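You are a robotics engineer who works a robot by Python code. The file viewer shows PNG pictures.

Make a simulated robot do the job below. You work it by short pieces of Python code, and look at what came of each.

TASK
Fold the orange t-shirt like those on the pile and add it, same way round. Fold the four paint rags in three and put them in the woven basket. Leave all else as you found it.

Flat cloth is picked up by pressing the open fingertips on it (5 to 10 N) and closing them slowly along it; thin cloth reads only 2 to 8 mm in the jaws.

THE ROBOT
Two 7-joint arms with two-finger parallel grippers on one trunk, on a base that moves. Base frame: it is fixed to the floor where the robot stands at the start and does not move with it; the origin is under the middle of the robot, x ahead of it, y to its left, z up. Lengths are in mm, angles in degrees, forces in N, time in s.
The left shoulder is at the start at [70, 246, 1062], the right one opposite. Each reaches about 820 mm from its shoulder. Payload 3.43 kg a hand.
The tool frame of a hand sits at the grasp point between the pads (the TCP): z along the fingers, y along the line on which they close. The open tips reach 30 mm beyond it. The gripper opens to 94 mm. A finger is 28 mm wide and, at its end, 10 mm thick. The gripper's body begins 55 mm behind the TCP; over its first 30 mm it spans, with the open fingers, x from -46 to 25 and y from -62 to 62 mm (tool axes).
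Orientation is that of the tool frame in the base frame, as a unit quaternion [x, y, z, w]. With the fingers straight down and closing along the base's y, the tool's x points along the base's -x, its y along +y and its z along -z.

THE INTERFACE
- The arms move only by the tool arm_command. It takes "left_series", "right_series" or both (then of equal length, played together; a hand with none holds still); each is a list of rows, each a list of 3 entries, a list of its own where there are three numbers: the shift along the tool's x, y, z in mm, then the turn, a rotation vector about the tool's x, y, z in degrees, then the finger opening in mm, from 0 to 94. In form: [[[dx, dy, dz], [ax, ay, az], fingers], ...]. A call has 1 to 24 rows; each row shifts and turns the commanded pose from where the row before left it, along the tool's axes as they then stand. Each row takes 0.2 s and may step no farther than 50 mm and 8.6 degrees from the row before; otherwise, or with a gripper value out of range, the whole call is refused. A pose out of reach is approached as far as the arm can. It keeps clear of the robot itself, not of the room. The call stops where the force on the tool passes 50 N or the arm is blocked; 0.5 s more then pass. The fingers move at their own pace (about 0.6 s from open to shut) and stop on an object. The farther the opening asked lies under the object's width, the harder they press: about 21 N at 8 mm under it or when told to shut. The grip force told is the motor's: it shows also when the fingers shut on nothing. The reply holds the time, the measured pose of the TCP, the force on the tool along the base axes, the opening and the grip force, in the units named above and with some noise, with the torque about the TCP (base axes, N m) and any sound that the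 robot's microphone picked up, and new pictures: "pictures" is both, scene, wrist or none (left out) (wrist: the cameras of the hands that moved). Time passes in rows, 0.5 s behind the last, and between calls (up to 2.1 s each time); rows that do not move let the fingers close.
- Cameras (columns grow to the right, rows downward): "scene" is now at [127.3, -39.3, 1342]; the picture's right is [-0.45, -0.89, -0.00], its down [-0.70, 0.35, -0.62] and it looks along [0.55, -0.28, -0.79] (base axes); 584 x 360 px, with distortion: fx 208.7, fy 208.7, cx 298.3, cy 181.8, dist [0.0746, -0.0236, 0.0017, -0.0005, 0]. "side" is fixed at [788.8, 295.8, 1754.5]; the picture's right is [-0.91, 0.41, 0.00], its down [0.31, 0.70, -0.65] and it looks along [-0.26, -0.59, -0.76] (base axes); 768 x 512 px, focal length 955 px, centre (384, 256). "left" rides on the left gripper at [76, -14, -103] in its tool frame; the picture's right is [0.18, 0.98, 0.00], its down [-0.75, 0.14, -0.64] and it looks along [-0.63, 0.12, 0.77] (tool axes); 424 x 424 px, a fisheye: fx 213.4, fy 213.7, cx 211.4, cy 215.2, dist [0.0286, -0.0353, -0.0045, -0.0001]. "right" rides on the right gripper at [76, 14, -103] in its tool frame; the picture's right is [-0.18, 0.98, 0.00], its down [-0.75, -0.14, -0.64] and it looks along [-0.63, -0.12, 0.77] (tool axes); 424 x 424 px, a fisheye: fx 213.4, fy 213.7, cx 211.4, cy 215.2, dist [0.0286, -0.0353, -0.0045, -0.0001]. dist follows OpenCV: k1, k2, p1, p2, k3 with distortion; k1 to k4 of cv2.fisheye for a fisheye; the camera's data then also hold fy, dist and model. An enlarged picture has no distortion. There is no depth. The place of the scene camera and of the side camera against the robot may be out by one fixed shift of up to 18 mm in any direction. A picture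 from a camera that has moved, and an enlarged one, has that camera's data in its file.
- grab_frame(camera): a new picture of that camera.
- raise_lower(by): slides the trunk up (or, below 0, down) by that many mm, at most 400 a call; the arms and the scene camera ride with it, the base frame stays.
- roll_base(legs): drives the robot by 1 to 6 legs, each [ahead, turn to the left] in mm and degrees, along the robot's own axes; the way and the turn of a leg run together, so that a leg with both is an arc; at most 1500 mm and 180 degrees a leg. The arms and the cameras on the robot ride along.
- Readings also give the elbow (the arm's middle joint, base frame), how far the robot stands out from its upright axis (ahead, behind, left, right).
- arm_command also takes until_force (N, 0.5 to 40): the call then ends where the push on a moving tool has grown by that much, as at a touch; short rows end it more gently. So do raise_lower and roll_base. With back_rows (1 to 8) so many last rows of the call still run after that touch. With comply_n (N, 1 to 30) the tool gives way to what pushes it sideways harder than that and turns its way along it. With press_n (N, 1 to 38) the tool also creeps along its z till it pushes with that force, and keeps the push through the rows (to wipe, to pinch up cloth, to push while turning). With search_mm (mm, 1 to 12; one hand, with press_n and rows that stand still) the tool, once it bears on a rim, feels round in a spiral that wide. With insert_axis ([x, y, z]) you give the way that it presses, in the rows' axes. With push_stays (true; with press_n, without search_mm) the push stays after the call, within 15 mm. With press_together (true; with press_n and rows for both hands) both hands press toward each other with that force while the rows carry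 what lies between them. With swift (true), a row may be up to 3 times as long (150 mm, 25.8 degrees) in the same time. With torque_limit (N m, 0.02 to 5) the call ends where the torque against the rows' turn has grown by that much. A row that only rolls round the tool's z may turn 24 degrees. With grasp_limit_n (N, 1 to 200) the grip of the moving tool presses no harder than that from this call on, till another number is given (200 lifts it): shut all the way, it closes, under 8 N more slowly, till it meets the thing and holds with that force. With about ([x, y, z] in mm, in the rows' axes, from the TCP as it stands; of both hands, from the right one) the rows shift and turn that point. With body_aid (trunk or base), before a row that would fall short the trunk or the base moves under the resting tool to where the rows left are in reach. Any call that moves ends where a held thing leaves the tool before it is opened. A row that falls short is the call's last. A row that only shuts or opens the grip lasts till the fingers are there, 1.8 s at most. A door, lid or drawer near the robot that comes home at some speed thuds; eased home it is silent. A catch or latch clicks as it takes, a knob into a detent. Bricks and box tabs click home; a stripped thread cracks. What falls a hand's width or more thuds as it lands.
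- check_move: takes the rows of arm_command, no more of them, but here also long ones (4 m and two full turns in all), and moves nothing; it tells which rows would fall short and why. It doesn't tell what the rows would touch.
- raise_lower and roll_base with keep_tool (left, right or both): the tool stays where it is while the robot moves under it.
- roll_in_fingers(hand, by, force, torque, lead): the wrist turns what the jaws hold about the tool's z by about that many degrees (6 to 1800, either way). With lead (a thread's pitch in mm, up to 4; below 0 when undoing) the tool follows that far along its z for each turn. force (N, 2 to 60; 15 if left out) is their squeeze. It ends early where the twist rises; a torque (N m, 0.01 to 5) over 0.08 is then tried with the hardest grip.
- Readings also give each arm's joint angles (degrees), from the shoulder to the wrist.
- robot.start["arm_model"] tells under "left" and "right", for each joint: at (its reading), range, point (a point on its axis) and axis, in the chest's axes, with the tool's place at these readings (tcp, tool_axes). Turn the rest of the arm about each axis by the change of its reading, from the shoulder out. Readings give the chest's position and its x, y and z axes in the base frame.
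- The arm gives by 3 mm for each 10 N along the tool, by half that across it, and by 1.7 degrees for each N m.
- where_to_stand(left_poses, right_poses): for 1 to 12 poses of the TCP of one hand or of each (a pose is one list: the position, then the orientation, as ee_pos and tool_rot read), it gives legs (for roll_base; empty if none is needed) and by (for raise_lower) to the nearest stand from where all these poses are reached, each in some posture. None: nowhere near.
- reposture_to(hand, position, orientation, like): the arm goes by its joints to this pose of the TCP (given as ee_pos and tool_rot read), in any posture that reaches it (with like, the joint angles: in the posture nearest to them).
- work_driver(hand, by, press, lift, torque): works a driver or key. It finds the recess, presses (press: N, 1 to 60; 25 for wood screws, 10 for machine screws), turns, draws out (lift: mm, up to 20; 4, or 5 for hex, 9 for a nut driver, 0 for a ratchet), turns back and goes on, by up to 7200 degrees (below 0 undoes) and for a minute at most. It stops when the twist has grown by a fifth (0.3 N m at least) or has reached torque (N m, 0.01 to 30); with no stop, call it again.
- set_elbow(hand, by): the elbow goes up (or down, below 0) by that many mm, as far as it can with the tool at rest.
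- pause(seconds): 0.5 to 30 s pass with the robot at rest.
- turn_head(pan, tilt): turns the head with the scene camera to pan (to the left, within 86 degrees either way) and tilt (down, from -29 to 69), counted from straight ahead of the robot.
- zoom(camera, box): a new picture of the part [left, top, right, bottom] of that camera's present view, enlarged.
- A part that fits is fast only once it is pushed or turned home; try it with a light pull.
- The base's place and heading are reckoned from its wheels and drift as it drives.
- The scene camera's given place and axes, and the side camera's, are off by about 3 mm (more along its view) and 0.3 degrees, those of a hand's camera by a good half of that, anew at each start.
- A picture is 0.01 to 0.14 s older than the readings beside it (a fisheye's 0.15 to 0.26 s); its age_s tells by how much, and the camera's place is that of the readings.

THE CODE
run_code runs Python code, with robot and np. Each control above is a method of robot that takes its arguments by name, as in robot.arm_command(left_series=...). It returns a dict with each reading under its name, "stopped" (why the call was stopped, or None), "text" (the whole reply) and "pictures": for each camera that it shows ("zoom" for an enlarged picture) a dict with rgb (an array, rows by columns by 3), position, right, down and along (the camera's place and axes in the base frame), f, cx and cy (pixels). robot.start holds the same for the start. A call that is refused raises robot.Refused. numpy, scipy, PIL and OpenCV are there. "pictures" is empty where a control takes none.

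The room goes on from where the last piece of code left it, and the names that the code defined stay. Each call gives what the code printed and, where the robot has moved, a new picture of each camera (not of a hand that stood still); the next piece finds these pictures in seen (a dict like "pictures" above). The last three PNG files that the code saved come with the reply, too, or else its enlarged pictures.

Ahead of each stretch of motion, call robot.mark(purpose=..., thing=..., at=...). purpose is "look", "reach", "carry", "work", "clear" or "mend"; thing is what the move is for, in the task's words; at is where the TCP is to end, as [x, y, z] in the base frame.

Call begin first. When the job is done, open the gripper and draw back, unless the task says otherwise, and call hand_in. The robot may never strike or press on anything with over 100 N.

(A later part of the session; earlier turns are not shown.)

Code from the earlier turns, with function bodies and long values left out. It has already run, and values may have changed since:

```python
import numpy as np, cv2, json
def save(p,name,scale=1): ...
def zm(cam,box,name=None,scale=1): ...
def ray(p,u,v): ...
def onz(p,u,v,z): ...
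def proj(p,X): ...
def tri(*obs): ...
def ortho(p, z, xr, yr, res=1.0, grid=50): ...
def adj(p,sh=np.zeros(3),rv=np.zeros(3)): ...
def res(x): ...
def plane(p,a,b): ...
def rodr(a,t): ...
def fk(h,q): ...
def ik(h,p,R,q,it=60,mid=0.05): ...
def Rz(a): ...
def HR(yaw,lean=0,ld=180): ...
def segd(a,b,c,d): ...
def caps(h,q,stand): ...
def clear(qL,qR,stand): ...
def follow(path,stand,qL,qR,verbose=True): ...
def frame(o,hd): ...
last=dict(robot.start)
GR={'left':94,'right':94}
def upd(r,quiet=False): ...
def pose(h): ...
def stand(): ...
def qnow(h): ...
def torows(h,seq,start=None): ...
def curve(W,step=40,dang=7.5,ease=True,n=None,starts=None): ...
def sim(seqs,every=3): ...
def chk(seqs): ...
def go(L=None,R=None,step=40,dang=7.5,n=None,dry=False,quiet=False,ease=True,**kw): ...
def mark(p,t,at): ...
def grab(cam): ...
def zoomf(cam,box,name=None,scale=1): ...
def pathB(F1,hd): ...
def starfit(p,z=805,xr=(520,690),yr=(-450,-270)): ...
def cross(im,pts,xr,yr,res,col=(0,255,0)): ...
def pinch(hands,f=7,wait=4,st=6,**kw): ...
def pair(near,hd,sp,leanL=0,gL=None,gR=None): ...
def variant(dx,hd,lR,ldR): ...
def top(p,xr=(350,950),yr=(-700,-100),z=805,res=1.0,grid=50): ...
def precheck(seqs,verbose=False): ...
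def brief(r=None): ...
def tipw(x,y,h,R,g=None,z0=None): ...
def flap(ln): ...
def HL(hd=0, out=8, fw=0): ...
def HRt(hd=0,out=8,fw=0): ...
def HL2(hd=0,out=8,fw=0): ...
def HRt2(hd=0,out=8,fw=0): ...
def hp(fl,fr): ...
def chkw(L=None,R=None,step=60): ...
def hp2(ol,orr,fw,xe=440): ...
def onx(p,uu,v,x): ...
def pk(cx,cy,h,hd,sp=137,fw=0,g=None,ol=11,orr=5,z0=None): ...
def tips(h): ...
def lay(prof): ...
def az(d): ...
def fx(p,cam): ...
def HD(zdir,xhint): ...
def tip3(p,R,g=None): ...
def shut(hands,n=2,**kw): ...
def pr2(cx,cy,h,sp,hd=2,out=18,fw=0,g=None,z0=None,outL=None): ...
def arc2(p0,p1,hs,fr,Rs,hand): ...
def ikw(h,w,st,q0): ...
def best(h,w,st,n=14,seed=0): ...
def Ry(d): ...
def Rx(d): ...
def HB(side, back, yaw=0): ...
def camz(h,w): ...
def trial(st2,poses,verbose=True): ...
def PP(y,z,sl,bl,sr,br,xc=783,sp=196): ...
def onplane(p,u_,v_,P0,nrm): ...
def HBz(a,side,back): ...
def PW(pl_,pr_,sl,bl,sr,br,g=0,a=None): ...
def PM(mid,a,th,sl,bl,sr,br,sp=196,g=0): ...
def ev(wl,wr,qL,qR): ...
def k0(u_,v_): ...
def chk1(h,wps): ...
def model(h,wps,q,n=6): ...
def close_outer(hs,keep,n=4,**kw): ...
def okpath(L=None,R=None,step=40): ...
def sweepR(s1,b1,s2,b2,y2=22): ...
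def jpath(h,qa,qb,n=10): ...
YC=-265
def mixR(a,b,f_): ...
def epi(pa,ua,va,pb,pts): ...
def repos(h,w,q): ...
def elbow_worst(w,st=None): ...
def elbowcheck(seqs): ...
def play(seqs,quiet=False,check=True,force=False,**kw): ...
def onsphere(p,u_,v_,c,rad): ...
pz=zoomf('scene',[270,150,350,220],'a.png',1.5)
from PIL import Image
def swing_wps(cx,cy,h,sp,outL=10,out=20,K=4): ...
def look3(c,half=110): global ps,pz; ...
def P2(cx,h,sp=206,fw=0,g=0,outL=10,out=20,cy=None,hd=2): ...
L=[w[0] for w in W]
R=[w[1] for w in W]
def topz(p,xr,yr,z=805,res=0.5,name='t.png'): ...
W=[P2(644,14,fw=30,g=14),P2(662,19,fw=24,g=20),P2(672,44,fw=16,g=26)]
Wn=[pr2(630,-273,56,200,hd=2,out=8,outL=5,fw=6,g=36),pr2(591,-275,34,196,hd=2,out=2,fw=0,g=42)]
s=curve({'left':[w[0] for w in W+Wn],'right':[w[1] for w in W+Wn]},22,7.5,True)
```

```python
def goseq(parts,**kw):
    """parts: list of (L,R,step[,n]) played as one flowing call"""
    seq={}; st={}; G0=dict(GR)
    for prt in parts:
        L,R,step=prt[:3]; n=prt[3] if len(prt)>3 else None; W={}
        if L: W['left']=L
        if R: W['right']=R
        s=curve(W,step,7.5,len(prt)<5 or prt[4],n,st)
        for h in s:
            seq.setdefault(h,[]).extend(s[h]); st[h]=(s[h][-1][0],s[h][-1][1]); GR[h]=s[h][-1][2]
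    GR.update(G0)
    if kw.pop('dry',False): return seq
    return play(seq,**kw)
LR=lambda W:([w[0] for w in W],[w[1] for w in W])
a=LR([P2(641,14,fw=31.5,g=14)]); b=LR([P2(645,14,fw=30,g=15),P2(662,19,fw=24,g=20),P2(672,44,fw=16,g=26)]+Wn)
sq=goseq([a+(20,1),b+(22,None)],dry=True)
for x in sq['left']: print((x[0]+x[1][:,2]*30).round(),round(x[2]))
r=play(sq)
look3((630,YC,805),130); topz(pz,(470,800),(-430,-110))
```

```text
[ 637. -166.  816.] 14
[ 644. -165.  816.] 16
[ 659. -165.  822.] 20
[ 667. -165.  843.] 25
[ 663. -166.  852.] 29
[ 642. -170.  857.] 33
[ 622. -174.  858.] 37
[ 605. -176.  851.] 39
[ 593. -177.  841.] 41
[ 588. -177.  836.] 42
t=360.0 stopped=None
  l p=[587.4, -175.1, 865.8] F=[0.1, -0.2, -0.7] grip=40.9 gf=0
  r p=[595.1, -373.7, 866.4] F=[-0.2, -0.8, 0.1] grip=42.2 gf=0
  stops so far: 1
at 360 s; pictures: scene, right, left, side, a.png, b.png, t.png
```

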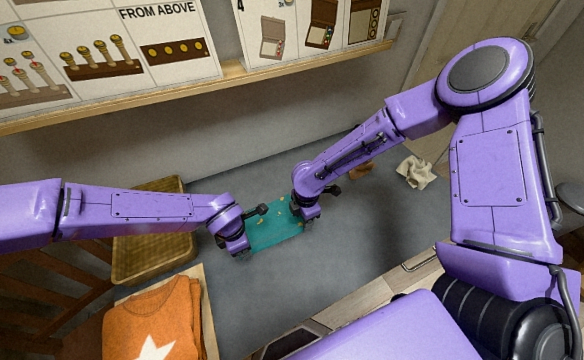

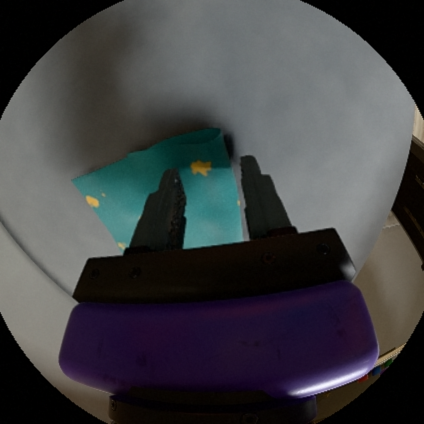

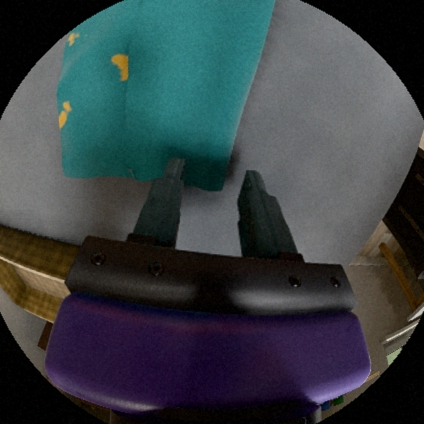

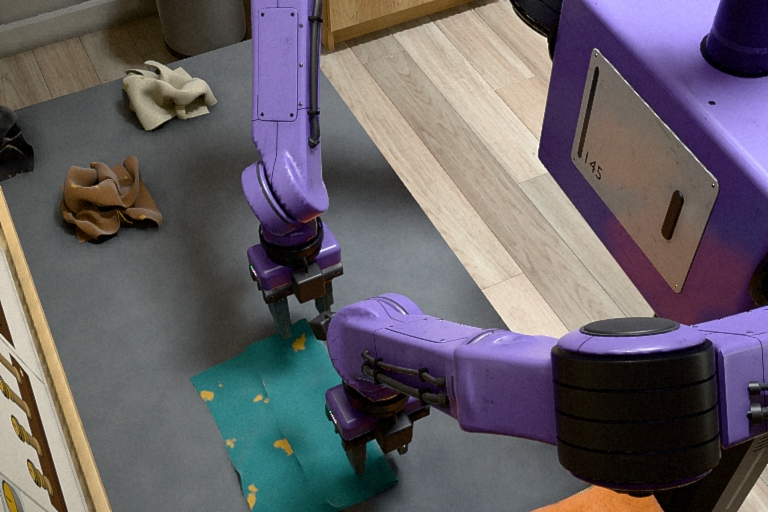

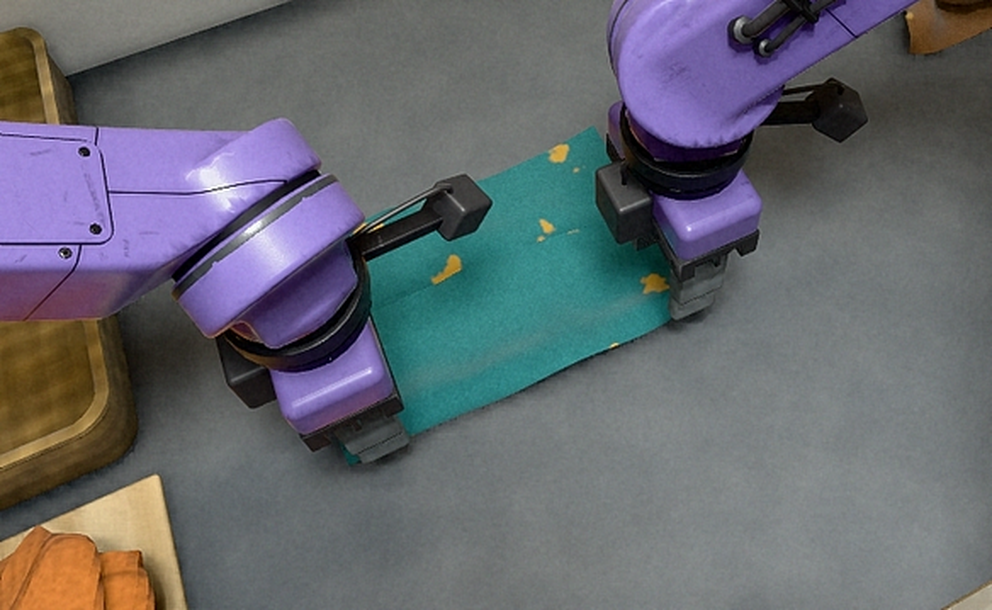

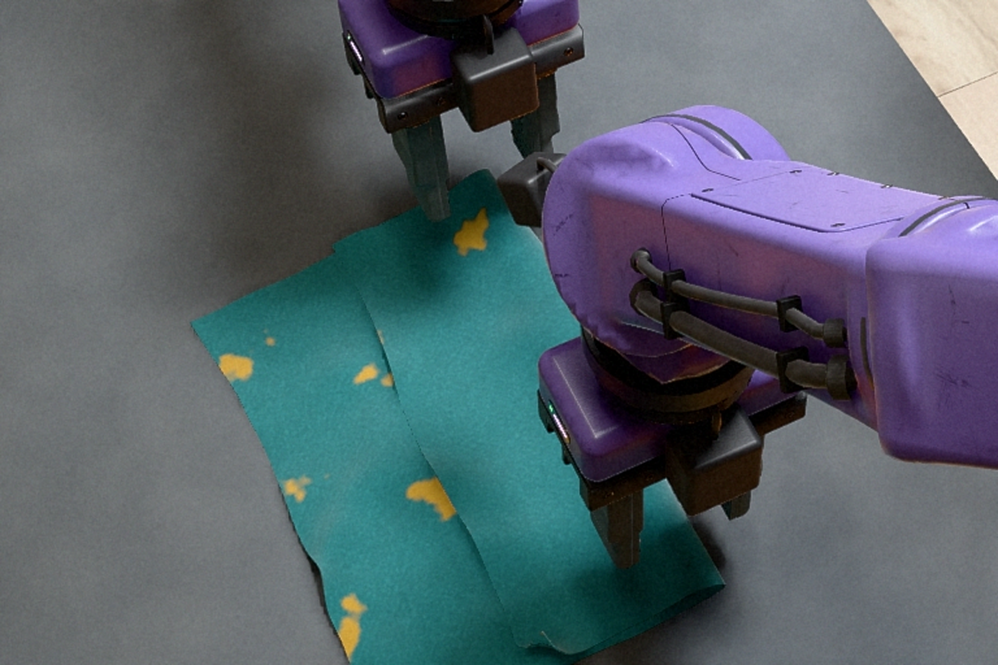

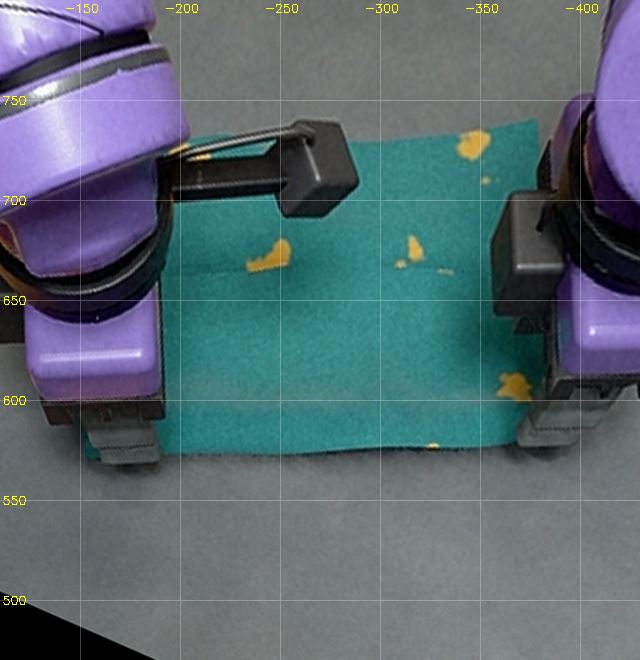

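```python
w=pr2(589,-275,4,196,hd=1.6,out=2,fw=0,g=42)
mark('reach','teal paint rag',w[1][0])
r=go([w[0]],[w[1]],step=14,quiet=True)
r=pinch(['left','right'],f=8,wait=3); brief()
look3((630,YC,805),130)
```

```text
t=365.8 stopped=None
  l p=[584.3, -177.3, 832.3] F=[-2.6, -0.6, 8.7] grip=6.5 gf=12
  r p=[591.1, -374.4, 831.7] F=[0.2, -1.1, 6.9] grip=2.2 gf=21
  stops so far: 1
t=365.8 stopped=None
  l p=[584.3, -177.3, 832.3] F=[-2.6, -0.6, 8.7] grip=6.5 gf=12
  r p=[591.1, -374.4, 831.7] F=[0.2, -1.1, 6.9] grip=2.2 gf=21
  stops so far: 1
at 366 s; pictures: scene, right, left, side, a.png, b.png
```

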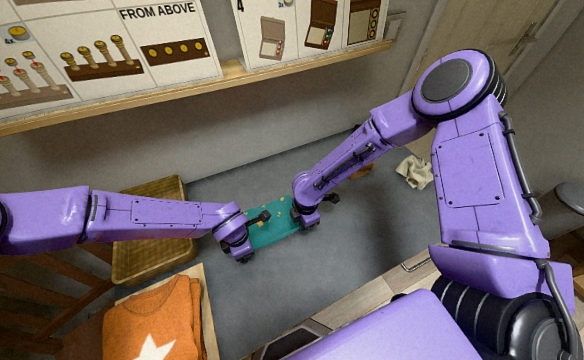

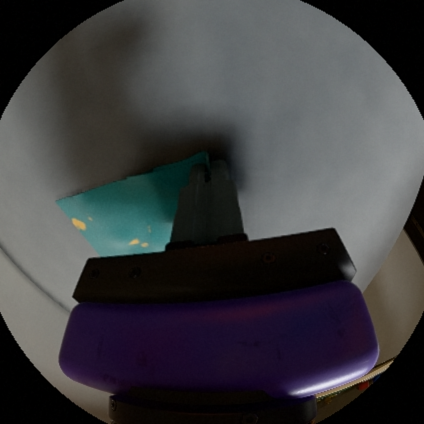

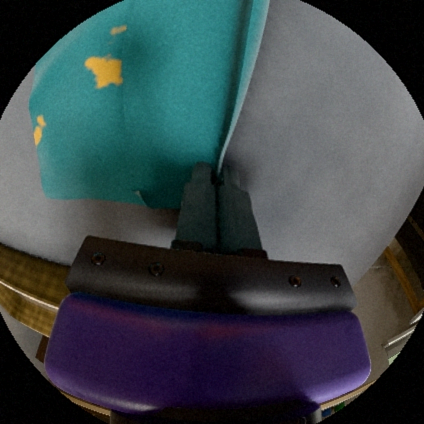

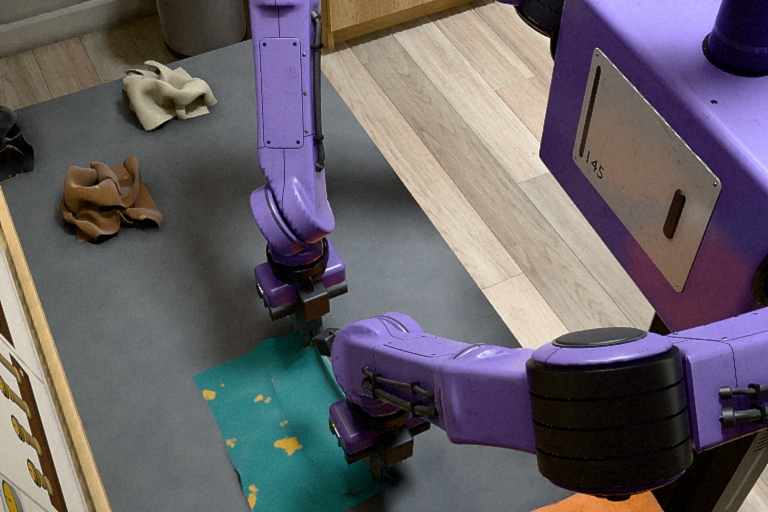

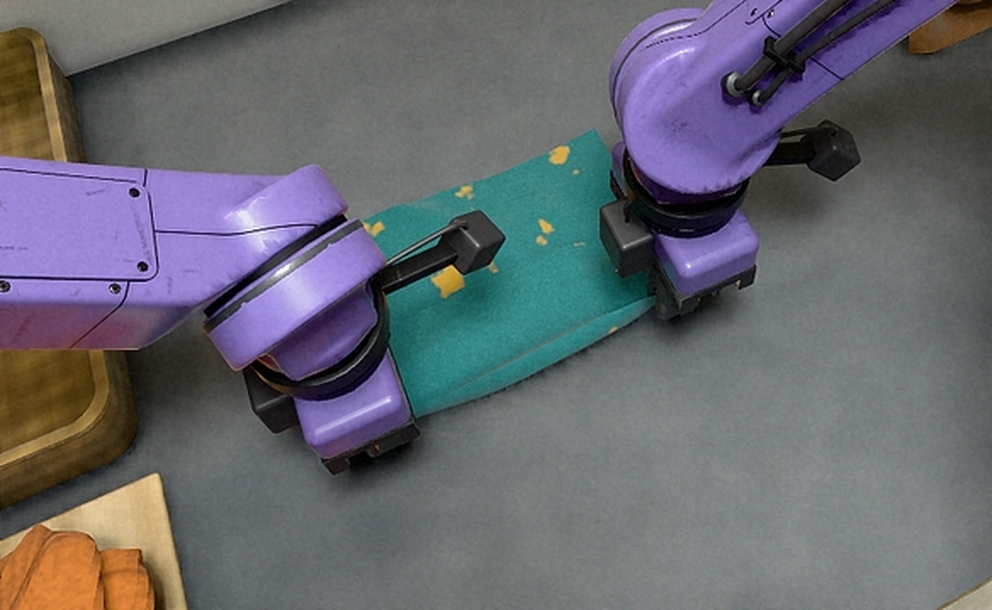

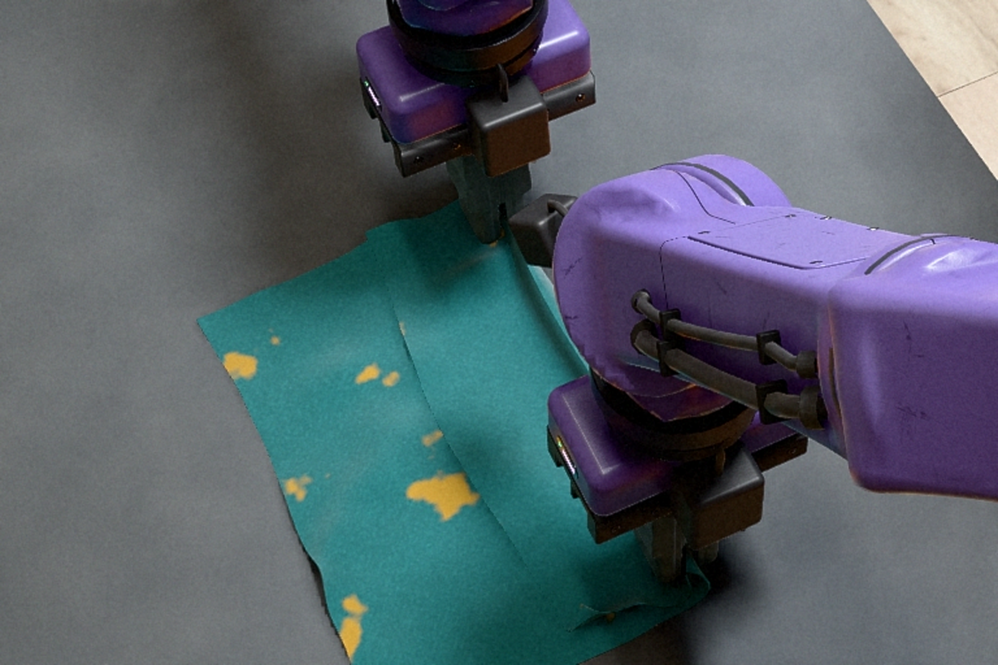

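```python
def pathclear(L,R,step=30,show=False):
    s=curve({'left':L,'right':R},step,7.5,True); st_=stand(); qL=qnow('left'); qR=qnow('right'); out=[]
    B=Rz(st_[2]); o=np.array([st_[0],st_[1],st_[3]])
    for a,b in zip(s['left'],s['right']):
        qL,e1=ik('left',B.T@(a[0]-o),B.T@a[1],qL,it=40); qR,e2=ik('right',B.T@(b[0]-o),B.T@b[1],qR,it=40)
        c=clear(qL,qR,st_); tl=a[0]+a[1][:,2]*30; tr=b[0]+b[1][:,2]*30
        out.append((c['arms'],c['shelf'],c['wall'],round(np.linalg.norm(tl-tr)),round(e1),round(e2)))
        if show: print(tl.round(),tr.round(),out[-1],np.degrees(qR).round())
    o_=np.array(out); return dict(arms=o_[:,0].min(),shelf=o_[:,1].min(),wall=o_[:,2].min(),span=(o_[:,3].min(),o_[:,3].max()),err=o_[:,4:].max(0),ok=okpath(L,R,step))
lift=[pr2(606,-274,60,196,hd=0,out=2,fw=0,g=0),PM((645,-255,950),80,3,1,6,5,5)]
A=lift+[PM((685,-215,1025),58,9,3,14,12,12), PM((738,-135,995),26,17,10,32,30,26), PW((868,-35,1004),(682,-35,946),16,42,46,34,a=1),PW((877,60,972),(683,30,988),24,33,44,33,a=3)]
print(pathclear(*LR(A),show=True))
Bp=lift+[PM((685,-215,1015),58,4,3,14,14,14), PM((738,-135,1012),28,6,10,30,32,28), PW((870,-30,1012),(680,-55,1000),18,36,44,34,a=4),PW((877,58,992),(683,36,990),22,33,44,33,a=3)]
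print(pathclear(*LR(Bp),show=True))
```

```text
[ 588. -178.  815.] [ 594. -373.  815.] (57, 226, 287, 195, 0, 0) [123.  27.  28. 117. -64. -43. -17.]
[ 597. -177.  839.] [ 600. -373.  840.] (58, 218, 278, 196, 0, 0) [126.  29.  29. 117. -60. -47. -18.]
[ 608. -176.  867.] [ 607. -372.  866.] (58, 202, 266, 196, 0, 0) [128.  31.  31. 117. -55. -52. -18.]
[ 622. -172.  893.] [ 614. -368.  891.] (55, 180, 252, 197, 0, 0) [130.  33.  34. 116. -49. -57. -18.]
[ 637. -167.  919.] [ 621. -362.  914.] (51, 159, 236, 196, 0, 0) [131.  34.  37. 114. -43. -62. -16.]
[ 654. -161.  943.] [ 627. -355.  935.] (47, 139, 220, 196, 0, 0) [131.  35.  39. 112. -39. -66. -14.]
[ 671. -156.  968.] [ 629. -346.  955.] (46, 122, 203, 196, 0, 0) [132.  36.  41. 110. -35. -69. -10.]
[ 692. -149.  998.] [ 630. -334.  978.] (45, 102, 185, 195, 0, 0) [133.  36.  44. 110. -31. -71.  -5.]
[ 712. -142. 1024.] [ 632. -318.  998.] (45, 73, 167, 196, 0, 0) [133.  37.  46. 109. -28. -72.   1.]
[ 732. -135. 1039.] [ 633. -302. 1009.] (44, 53, 152, 196, 0, 0) [133.  37.  48. 109. -27. -70.   7.]
[ 749. -128. 1040.] [ 636. -284. 1009.] (44, 44, 141, 195, 0, 0) [131.  37.  50. 109. -28. -66.  12.]
[ 765. -121. 1038.] [ 638. -265. 1003.] (41, 38, 132, 195, 0, 0) [129.  38.  50. 110. -31. -59.  17.]
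[ 781. -115. 1035.] [ 642. -245.  994.] (38, 37, 124, 195, 0, 0) [127.  37.  51. 112. -35. -52.  22.]
[ 796. -109. 1031.] [ 645. -223.  984.] (36, 38, 118, 195, 0, 0) [126.  35.  50. 113. -39. -43.  27.]
[ 809. -102. 1027.] [ 649. -201.  974.] (34, 39, 113, 196, 0, 0) [125.  33.  49. 114. -44. -33.  34.]
[ 822.  -94. 1024.] [ 654. -177.  967.] (31, 39, 110, 196, 0, 0) [126.  28.  46. 114. -50. -22.  42.]
[ 833.  -86. 1020.] [ 659. -150.  961.] (29, 39, 103, 195, 0, 0) [130.  18.  41. 114. -55.  -7.  51.]
[ 844.  -75. 1017.] [ 666. -119.  955.] (27, 41, 92, 194, 0, 0) [135.   3.  35. 113. -52.   9.  58.]
[ 853.  -63. 1013.] [673. -87. 949.] (26, 43, 82, 193, 0, 0) [137.  -9.  33. 111. -39.  19.  55.]
[ 862.  -49. 1009.] [678. -57. 946.] (26, 47, 74, 194, 0, 0) [137. -15.  34. 108. -23.  25.  48.]
[ 869.  -32. 1003.] [682. -32. 946.] (28, 51, 67, 195, 0, 0) [131. -14.  40. 105.  -2.  29.  26.]
[872.  -8. 995.] [683. -10. 952.] (32, 46, 62, 194, 0, 0) [130. -15.  42. 101.   6.  26.  18.]
[875.  22. 984.] [683.  10. 967.] (39, 42, 57, 193, 0, 0) [131. -16.  44.  98.  15.  22.  11.]
[877.  48. 976.] [683.  24. 981.] (33, 37, 54, 195, 0, 0) [132. -17.  46.  96.  24.  19.   4.]
[877.  60. 972.] [683.  30. 988.] (28, 35, 53, 197, 0, 0) [131. -16.  47.  95.  30.  19.  -3.]
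{'arms': np.int64(26), 'shelf': np.int64(35), 'wall': np.int64(53), 'span': (np.int64(193), np.int64(197)), 'err': array([0, 0]), 'ok': 25}
[ 588. -178.  815.] [ 594. -373.  815.] (57, 226, 287, 195, 0, 0) [123.  27.  28. 117. -64. -43. -17.]
[ 597. -177.  839.] [ 600. -373.  840.] (58, 218, 278, 196, 0, 0) [126.  29.  29. 117. -60. -47. -18.]
[ 608. -176.  866.] [ 607. -372.  866.] (58, 202, 266, 196, 0, 0) [128.  31.  31. 117. -55. -52. -18.]
[ 621. -172.  893.] [ 614. -368.  890.] (55, 180, 252, 197, 0, 0) [130.  33.  34. 116. -49. -57. -18.]
[ 636. -167.  919.] [ 621. -363.  913.] (51, 159, 237, 196, 0, 0) [130.  34.  37. 114. -44. -62. -16.]
[ 653. -162.  944.] [ 627. -355.  935.] (47, 139, 220, 196, 0, 0) [131.  35.  39. 112. -39. -66. -14.]
[ 671. -156.  966.] [ 629. -346.  955.] (46, 122, 203, 196, 0, 0) [132.  36.  41. 110. -34. -69. -11.]
[ 693. -149.  991.] [ 630. -333.  978.] (47, 105, 184, 195, 0, 0) [133.  37.  44. 110. -30. -71.  -6.]
[ 715. -141. 1012.] [ 631. -317.  998.] (48, 79, 165, 195, 0, 0) [133.  38.  46. 109. -27. -71.   0.]
[ 735. -133. 1022.] [ 633. -300. 1008.] (47, 60, 149, 196, 0, 0) [132.  39.  48. 109. -26. -69.   6.]
[ 753. -125. 1022.] [ 635. -282. 1008.] (45, 52, 137, 196, 0, 0) [130.  39.  50. 110. -27. -64.  11.]
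[ 770. -118. 1022.] [ 638. -263. 1007.] (44, 46, 127, 196, 0, 0) [129.  40.  51. 111. -30. -57.  15.]
[ 786. -111. 1022.] [ 641. -242. 1006.] (42, 43, 119, 196, 0, 0) [128.  39.  51. 113. -33. -50.  20.]
[ 801. -104. 1022.] [ 645. -221. 1004.] (41, 38, 112, 196, 0, 0) [127.  38.  51. 114. -37. -42.  26.]
[ 815.  -96. 1022.] [ 649. -198. 1002.] (40, 33, 106, 196, 0, 0) [127.  36.  50. 115. -41. -32.  33.]
[ 828.  -86. 1022.] [ 653. -174. 1002.] (40, 30, 101, 196, 0, 0) [129.  31.  48. 116. -46. -22.  41.]
[ 840.  -76. 1021.] [ 660. -146. 1001.] (39, 27, 94, 195, 0, 0) [134.  21.  43. 116. -51.  -8.  51.]
[ 853.  -63. 1018.] [ 668. -116. 1001.] (39, 25, 82, 193, 0, 0) [140.   7.  38. 115. -48.   6.  58.]
[ 863.  -48. 1015.] [ 675.  -85. 1001.] (39, 25, 72, 192, 0, 0) [144.  -5.  36. 113. -37.  16.  59.]
[ 870.  -30. 1012.] [ 680.  -55. 1000.] (41, 28, 64, 192, 0, 0) [146. -14.  37. 110. -22.  21.  55.]
[ 873.   -7. 1007.] [681. -26. 997.] (42, 25, 60, 193, 0, 0) [144. -17.  39. 105. -13.  18.  48.]
[ 876.   22. 1000.] [683.   4. 994.] (42, 24, 56, 194, 0, 0) [139. -18.  43. 100.   8.  16.  27.]
[877.  46. 995.] [683.  26. 991.] (41, 24, 53, 195, 0, 0) [134. -18.  46.  96.  25.  17.   6.]
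[877.  58. 992.] [683.  36. 990.] (40, 24, 53, 195, 0, 0) [132. -18.  47.  94.  31.  18.  -1.]
{'arms': np.int64(39), 'shelf': np.int64(24), 'wall': np.int64(53), 'span': (np.int64(192), np.int64(197)), 'err': array([0, 0]), 'ok': 24}
at 366 s; pictures: scene, side
```

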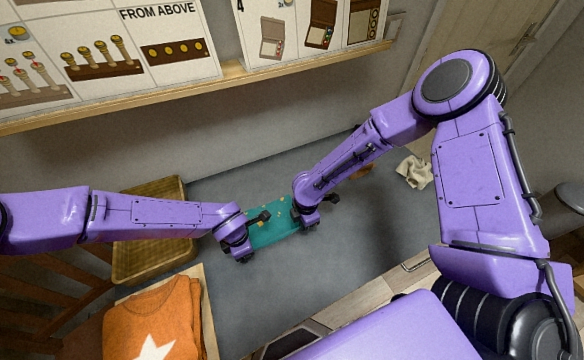

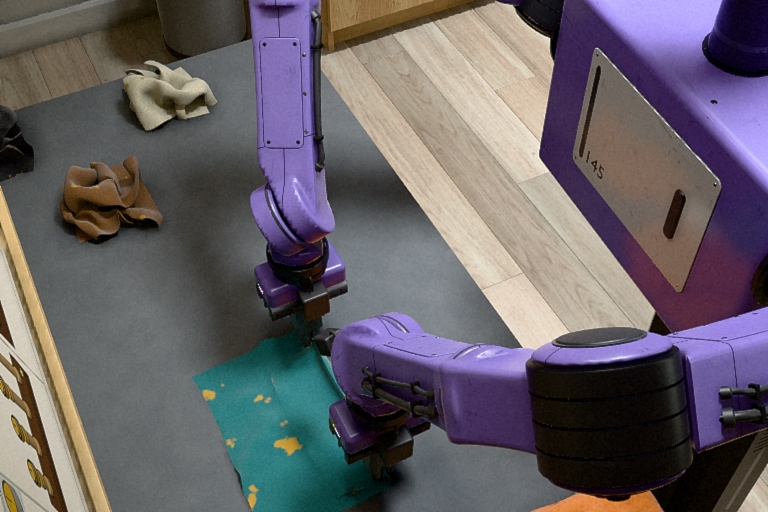

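```python
CAR=[PM((685,-215,1010),58,4,3,14,14,14), PM((738,-135,1006),28,6,10,32,32,29), PW((870,-30,1006),(680,-55,994),18,39,44,35,a=4),PW((877,58,984),(683,36,984),22,35,44,33,a=3)]
Bp=lift+CAR
print(pathclear(*LR(Bp)))
mark('carry','teal paint rag',Bp[-1][1][0])
r=go(*LR(Bp),step=32)
look3((780,40,880),130)
```

```text
{'arms': np.int64(34), 'shelf': np.int64(35), 'wall': np.int64(53), 'span': (np.int64(192), np.int64(197)), 'err': array([0, 0]), 'ok': 24}
t=372.3 stopped=None
  l p=[862.3, 49.9, 999.6] F=[-3.6, -0.7, -1.6] grip=2.5 gf=4
  r p=[670.7, 18.1, 997.8] F=[2.0, 0.0, -1.2] grip=2.2 gf=22
  stops so far: 1
  !! left is off the aim by 7.7
at 373 s; pictures: scene, right, left, side, a.png, b.png
```

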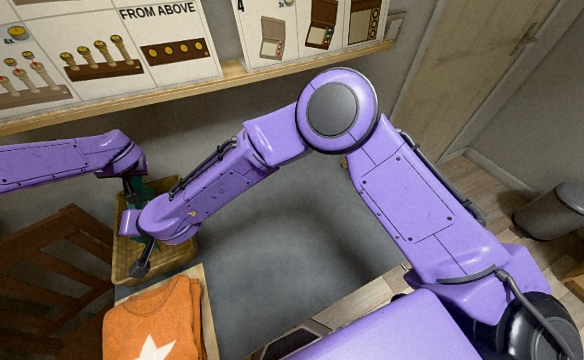

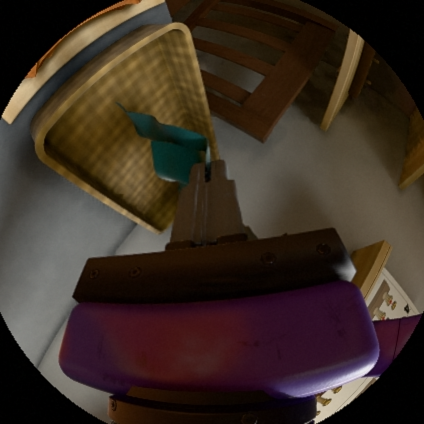

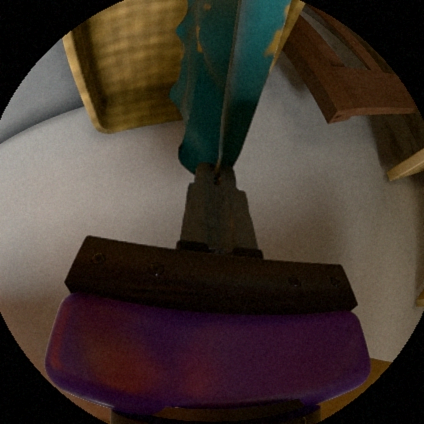

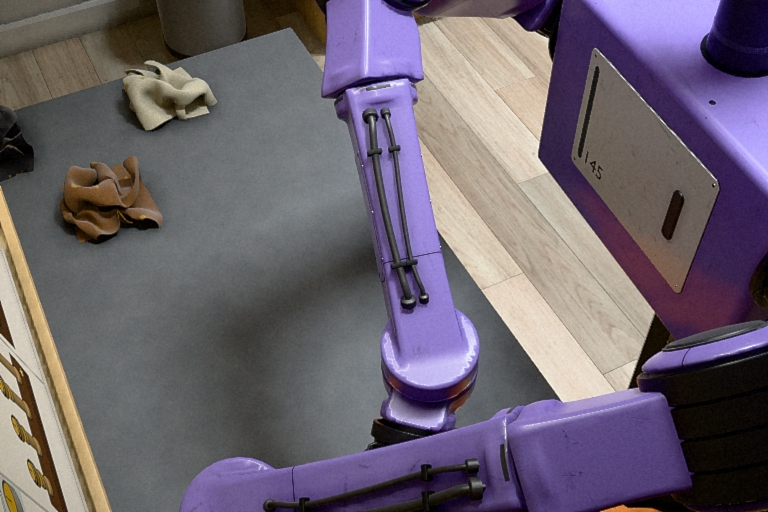

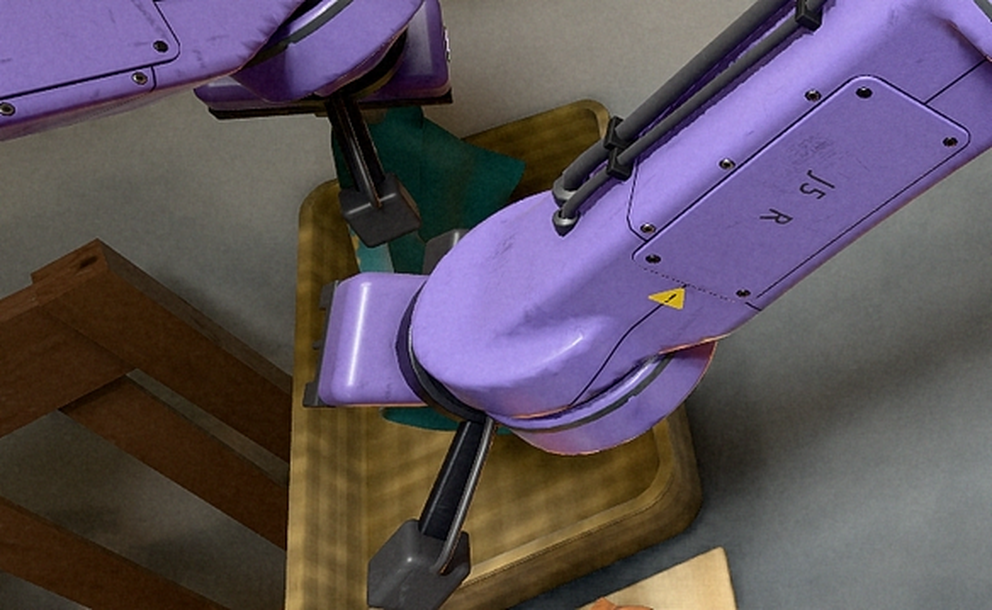

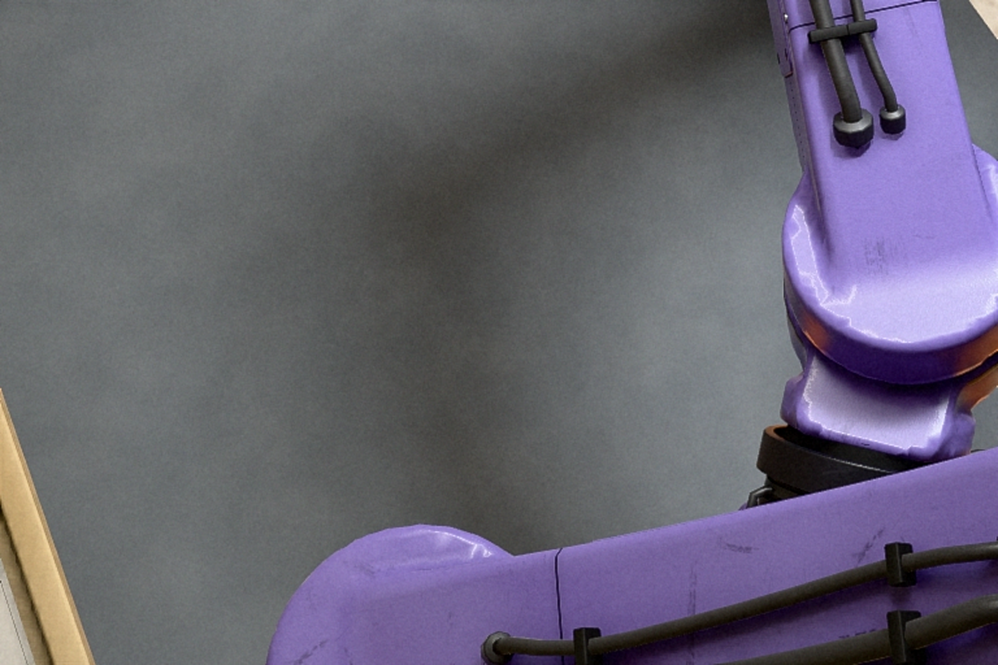

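```python
pl=zoomf('left',[110,0,330,220],'l.png',2); pr=zoomf('right',[80,50,260,230],'r.png',2)
print(tips('left'),tips('right')); print(last['text'][:1500])
```

```text
[878.73934884  59.93385102 976.59848606] [686.06760884  36.37849518 979.64144245]
clock: 372.3
left_ee_pos: [862.3, 49.9, 999.6]
left_tool_rot: [0.033, 0.939, 0.188, 0.285]
left_contact_force: [-3.6, -0.7, -1.6]
left_moment: [0.06, -0.08, 0.08]
left_grip_width: 2.5
left_gripper_force: 4.0
left_joint angles: [126.1, 17.9, 28.5, 84.4, 73.0, 56.4, -133.9]
left_elbow: [504.0, 125.0, 1316.0]
right_ee_pos: [670.7, 18.1, 997.8]
right_tool_rot: [0.086, 0.892, 0.366, 0.252]
right_contact_force: [2.0, 0.0, -1.2]
right_moment: [0.12, -0.23, -0.05]
right_grip_width: 2.2
right_gripper_force: 21.7
right_joint angles: [120.1, -10.3, 54.8, 92.8, 39.3, 27.4, -28.8]
right_elbow: [499.0, -368.0, 1298.0]
left joints allow a turn about the tool's z of: [40.0, -360.0]
right joints allow a turn about the tool's z of: [290.0, -40.0]
trunk travel left (down, up): [-752.0, 88.0]
robot x, y, heading: [185.9, -187.0, -1.8]
stands out: [700.0, 270.0, 400.0, 310.0]
chest position: [183.4, -187.2, 1172.0]
chest axes: [[0.9995, -0.0307, -0.0001], [0.0307, 0.9995, 0.0], [0.0001, 0.0, 1.0]]
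head pan, tilt: [-22.0, 52.0]
stops so far: 1
at 374 s; pictures: l.png, r.png
```

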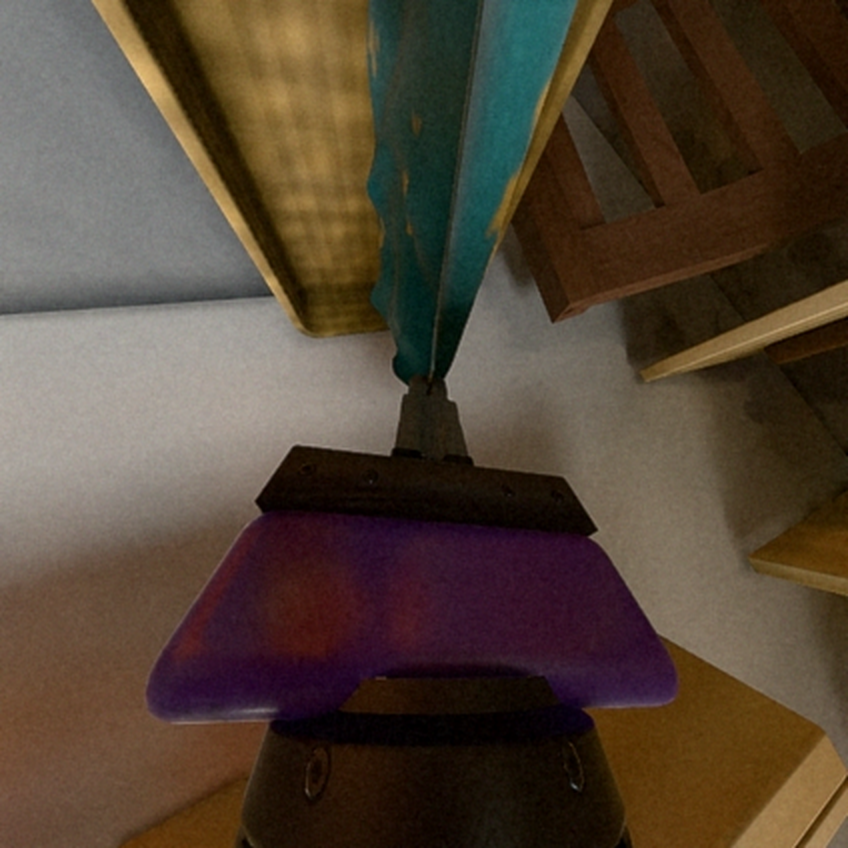

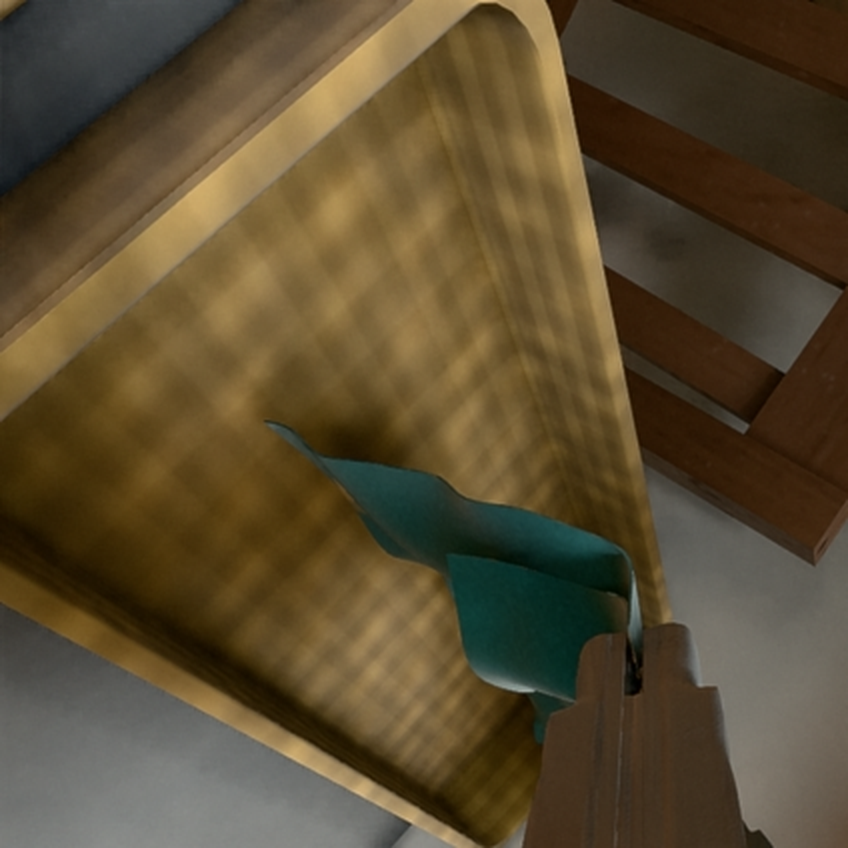

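```python
for z in (825,835,845): print(z,'near',onz(pr,268/2,422/2,z).round(),'far(scene)',onz(pz,524/1.7,161/1.7,z).round(),'far(left)',onz(pl,371/2,297/2,z).round(),'mid',onz(pl,367/2,183/2,z).round(),onz(pl,369/2,10/2,z).round())
print(tri((pz,524/1.7,161/1.7),(pl,371/2,297/2)))
for x in (655,662,670): print('flap near corner',onplane(pr,449/2,555/2,(x,0,0),np.array([1,0,0.])).round(), 'near bottom',onplane(pr,268/2,422/2,(x,0,0),np.array([1,0,0.])).round(),'bulge',onplane(pr,622/2,550/2,(x,0,0),np.array([1,0,0.])).round())
```

```text
825 near [689.  37. 825.] far(scene) [943.  38. 825.] far(left) [934.  50. 825.] mid [839.  52. 825.] [782.  57. 825.]
835 near [682.  35. 835.] far(scene) [933.  33. 835.] far(left) [925.  48. 835.] mid [834.  50. 835.] [780.  55. 835.]
845 near [676.  33. 845.] far(scene) [923.  29. 845.] far(left) [916.  46. 845.] mid [830.  48. 845.] [778.  53. 845.]
(array([982.3,  56.6, 779.5]), [4.8, 4.8])
flap near corner [655.  25. 942.] near bottom [655.  26. 878.] bulge [655.  46. 970.]
flap near corner [662.  27. 935.] near bottom [662.  28. 867.] bulge [662.  49. 966.]
flap near corner [670.  29. 928.] near bottom [670.  31. 854.] bulge [670.  53. 960.]
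at 374 s; pictures: none, as the robot has not moved
```

```python
D1=[PW((868,74,948),(673,56,951),20,30,42,28,a=3),PW((868,106,912),(673,92,915),14,23,43,23,a=3),PW((869,144,886),(674,137,886),4,16,48,22,a=3)]
print(pathclear(*LR(D1),step=22))
mark('work','teal paint rag',D1[-1][1][0])
r=go(*LR(D1),step=22)
look3((780,80,830),130); pl=zoomf('left',[90,0,310,220],'l.png',2); pr=zoomf('right',[70,50,270,250],'r.png',2); save(pz,'a.png',1.7)
```

```text
{'arms': np.int64(38), 'shelf': np.int64(38), 'wall': np.int64(51), 'span': (np.int64(195), np.int64(196)), 'err': array([0, 0]), 'ok': 8}
t=376.6 stopped=None
  l p=[862.5, 141.5, 915.3] F=[-1.6, -0.3, -1.2] grip=2.5 gf=4
  r p=[662.7, 115.7, 903.7] F=[-1.3, 0.4, 0.6] grip=2.2 gf=21
  stops so far: 1
at 377 s; pictures: scene, right, left, side, l.png, r.png, a.png
```

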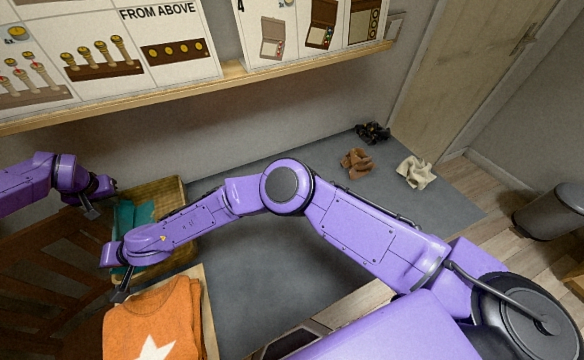

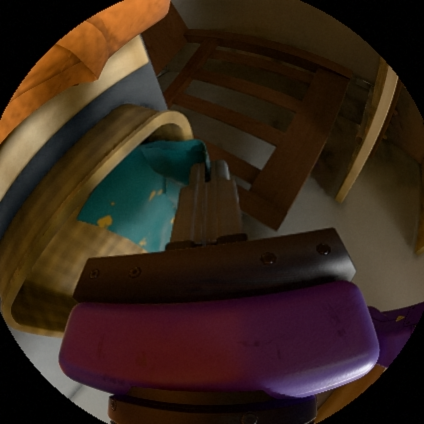

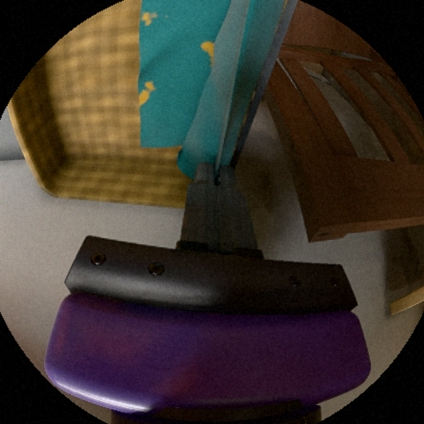

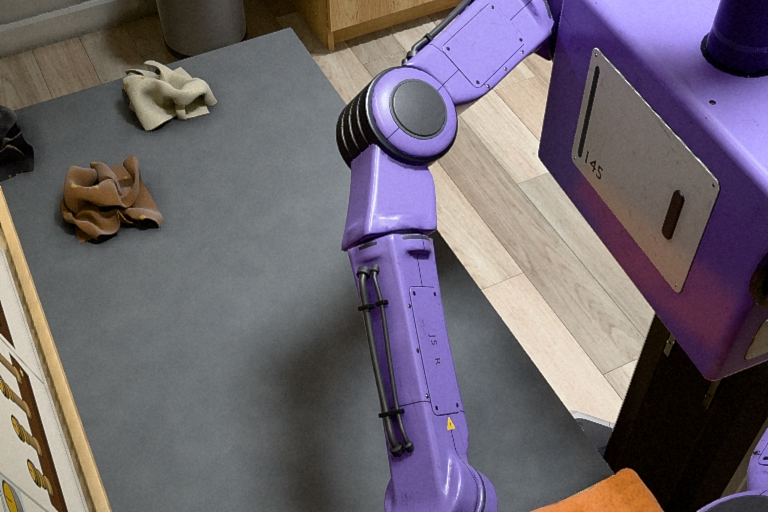

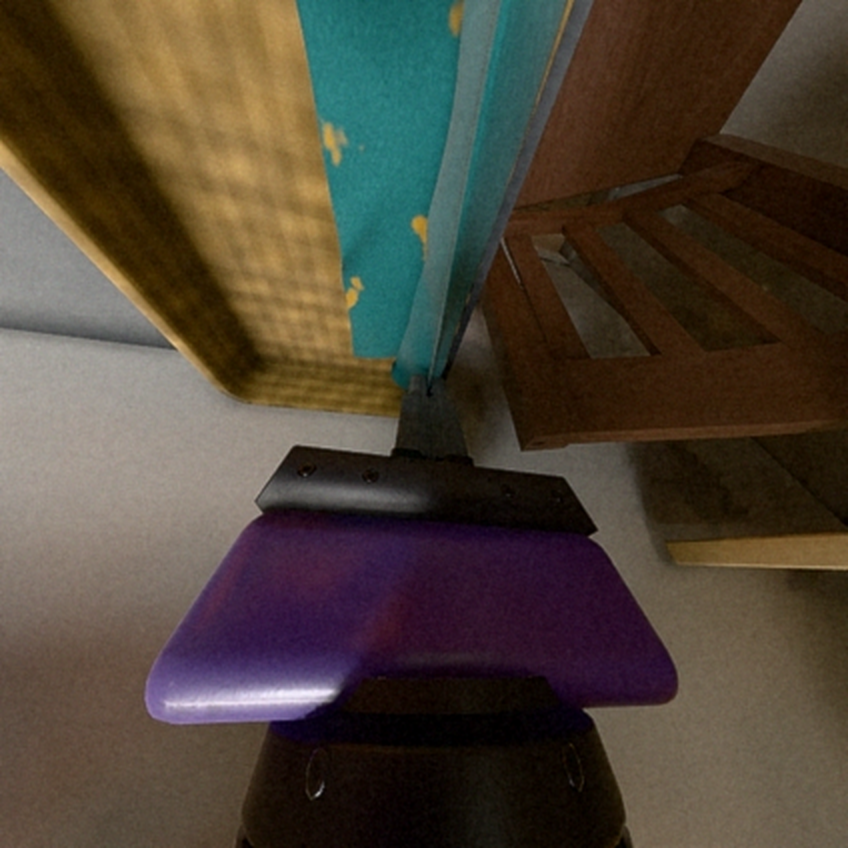

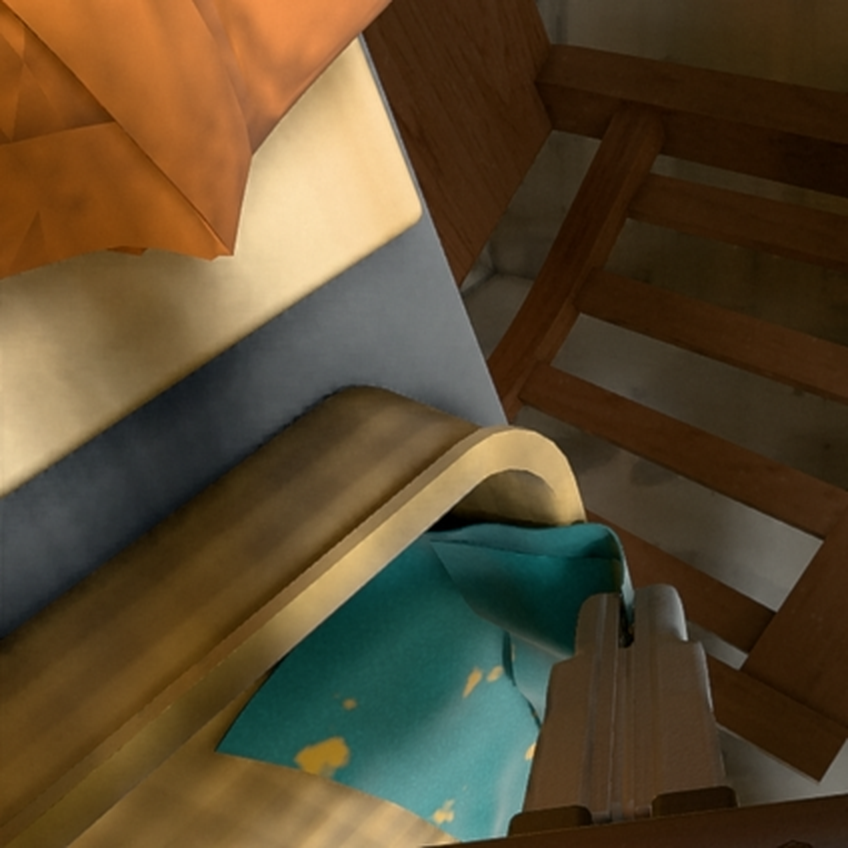

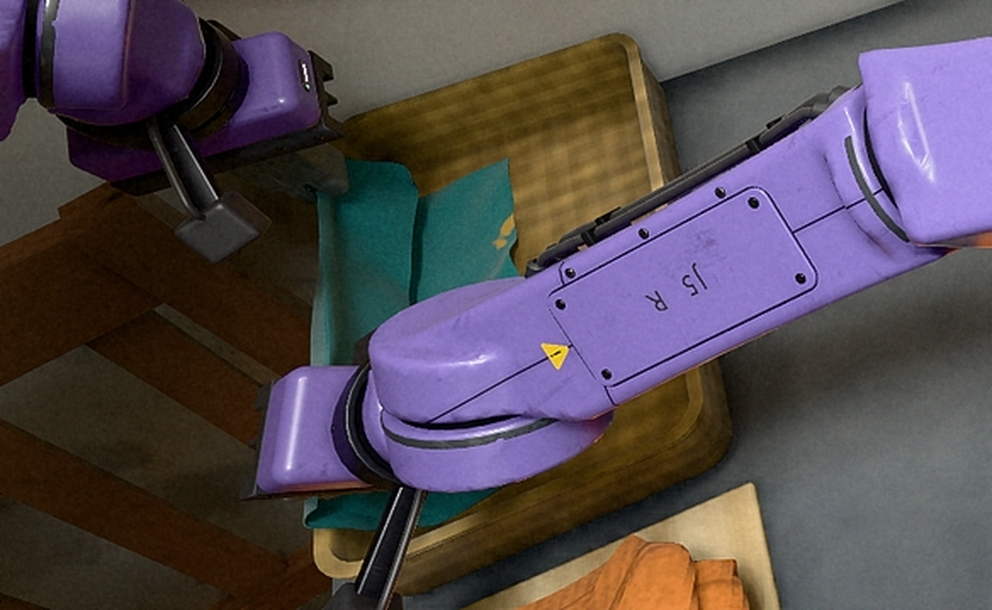

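```python
Z=809
print('bottom far',onz(pz,507/1.7,159/1.7,Z).round(),onz(pl,355/2,358/2,Z).round(),'mid',onz(pl,338/2,235/2,Z).round(),onz(pl,320/2,125/2,Z).round(),onz(pl,297/2,2/2,Z).round())
print('bottom near',onz(pr,217/2,750/2,Z).round(),onz(pr,400/2,808/2,Z).round(),onz(pr,455/2,840/2,Z).round())
for z in (815,825,835): print(z,'flap far',onz(pz,413/1.7,175/1.7,z).round(),onz(pz,415/1.7,295/1.7,z).round(),'L',onz(pl,393/2,375/2,z).round(),onz(pl,424/2,270/2,z).round(),onz(pl,462/2,20/2,z).round(),'near',onz(pr,430/2,542/2,z).round(),onz(pr,505/2,632/2,z).round())
print(tri((pz,410/1.7,170/1.7),(pl,393/2,378/2)))
print(epi(pl,424/2,270/2,pz,[(413/1.7,175/1.7),(420/1.7,215/1.7),(415/1.7,295/1.7)]))
print(tips('left'),tips('right'))
```

```text
bottom far [911.  77. 809.] [917.  79. 809.] mid [814.  73. 809.] [773.  70. 809.] [746.  66. 809.]
bottom near [675.  47. 809.] [750.  65. 809.] [795.  69. 809.]
815 flap far [918. 135. 815.] [816. 131. 815.] L [927. 122. 815.] [819. 134. 815.] [735. 130. 815.] near [664. 128. 815.] [713. 136. 815.]
825 flap far [908. 129. 825.] [808. 125. 825.] L [918. 122. 825.] [816. 133. 825.] [737. 129. 825.] near [657. 124. 825.] [702. 131. 825.]
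835 flap far [899. 123. 835.] [800. 120. 835.] L [908. 121. 835.] [812. 132. 835.] [738. 129. 835.] near [649. 120. 835.] [691. 127. 835.]
(array([899.5, 121.4, 844.1]), [3.0, 3.0])
(array([821. , 134.7, 808.7]), 0.1)
[870.82522677 143.91612631 886.57974699] [672.82130209 136.80776243 884.93776108]
at 377 s; pictures: none, as the robot has not moved
```

```python
D2=[PW((869,147,876),(673,138,876),4,15,47,20,a=4),PW((868,139,866),(673,125,866),10,14,42,18,a=5),PW((868,122,850),(673,103,850),19,12,35,15,a=5),PW((867,103,827),(673,80,827),26,11,30,13,a=6)]
print(pathclear(*LR(D2),step=16))
mark('work','teal paint rag',D2[-1][1][0])
r=go(*LR(D2),step=16)
def lookb():
    global pz,pl,pr
    pz=zoomf('scene',[95,165,215,295],'a.png',2.2); pl=zoomf('left',[90,0,310,220],'l.png',2); pr=zoomf('right',[70,50,270,250],'r.png',2)
lookb()
```

```text
{'arms': np.int64(26), 'shelf': np.int64(42), 'wall': np.int64(41), 'span': (np.int64(195), np.int64(197)), 'err': array([0, 0]), 'ok': 7}
t=378.7 stopped=None
  l p=[862.2, 89.6, 853.3] F=[0.4, -1.1, -0.7] grip=2.5 gf=4
  r p=[668.0, 64.7, 852.4] F=[-1.3, 0.3, 0.0] grip=2.2 gf=20
  stops so far: 1
at 379 s; pictures: scene, right, left, side, a.png, l.png, r.png
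```

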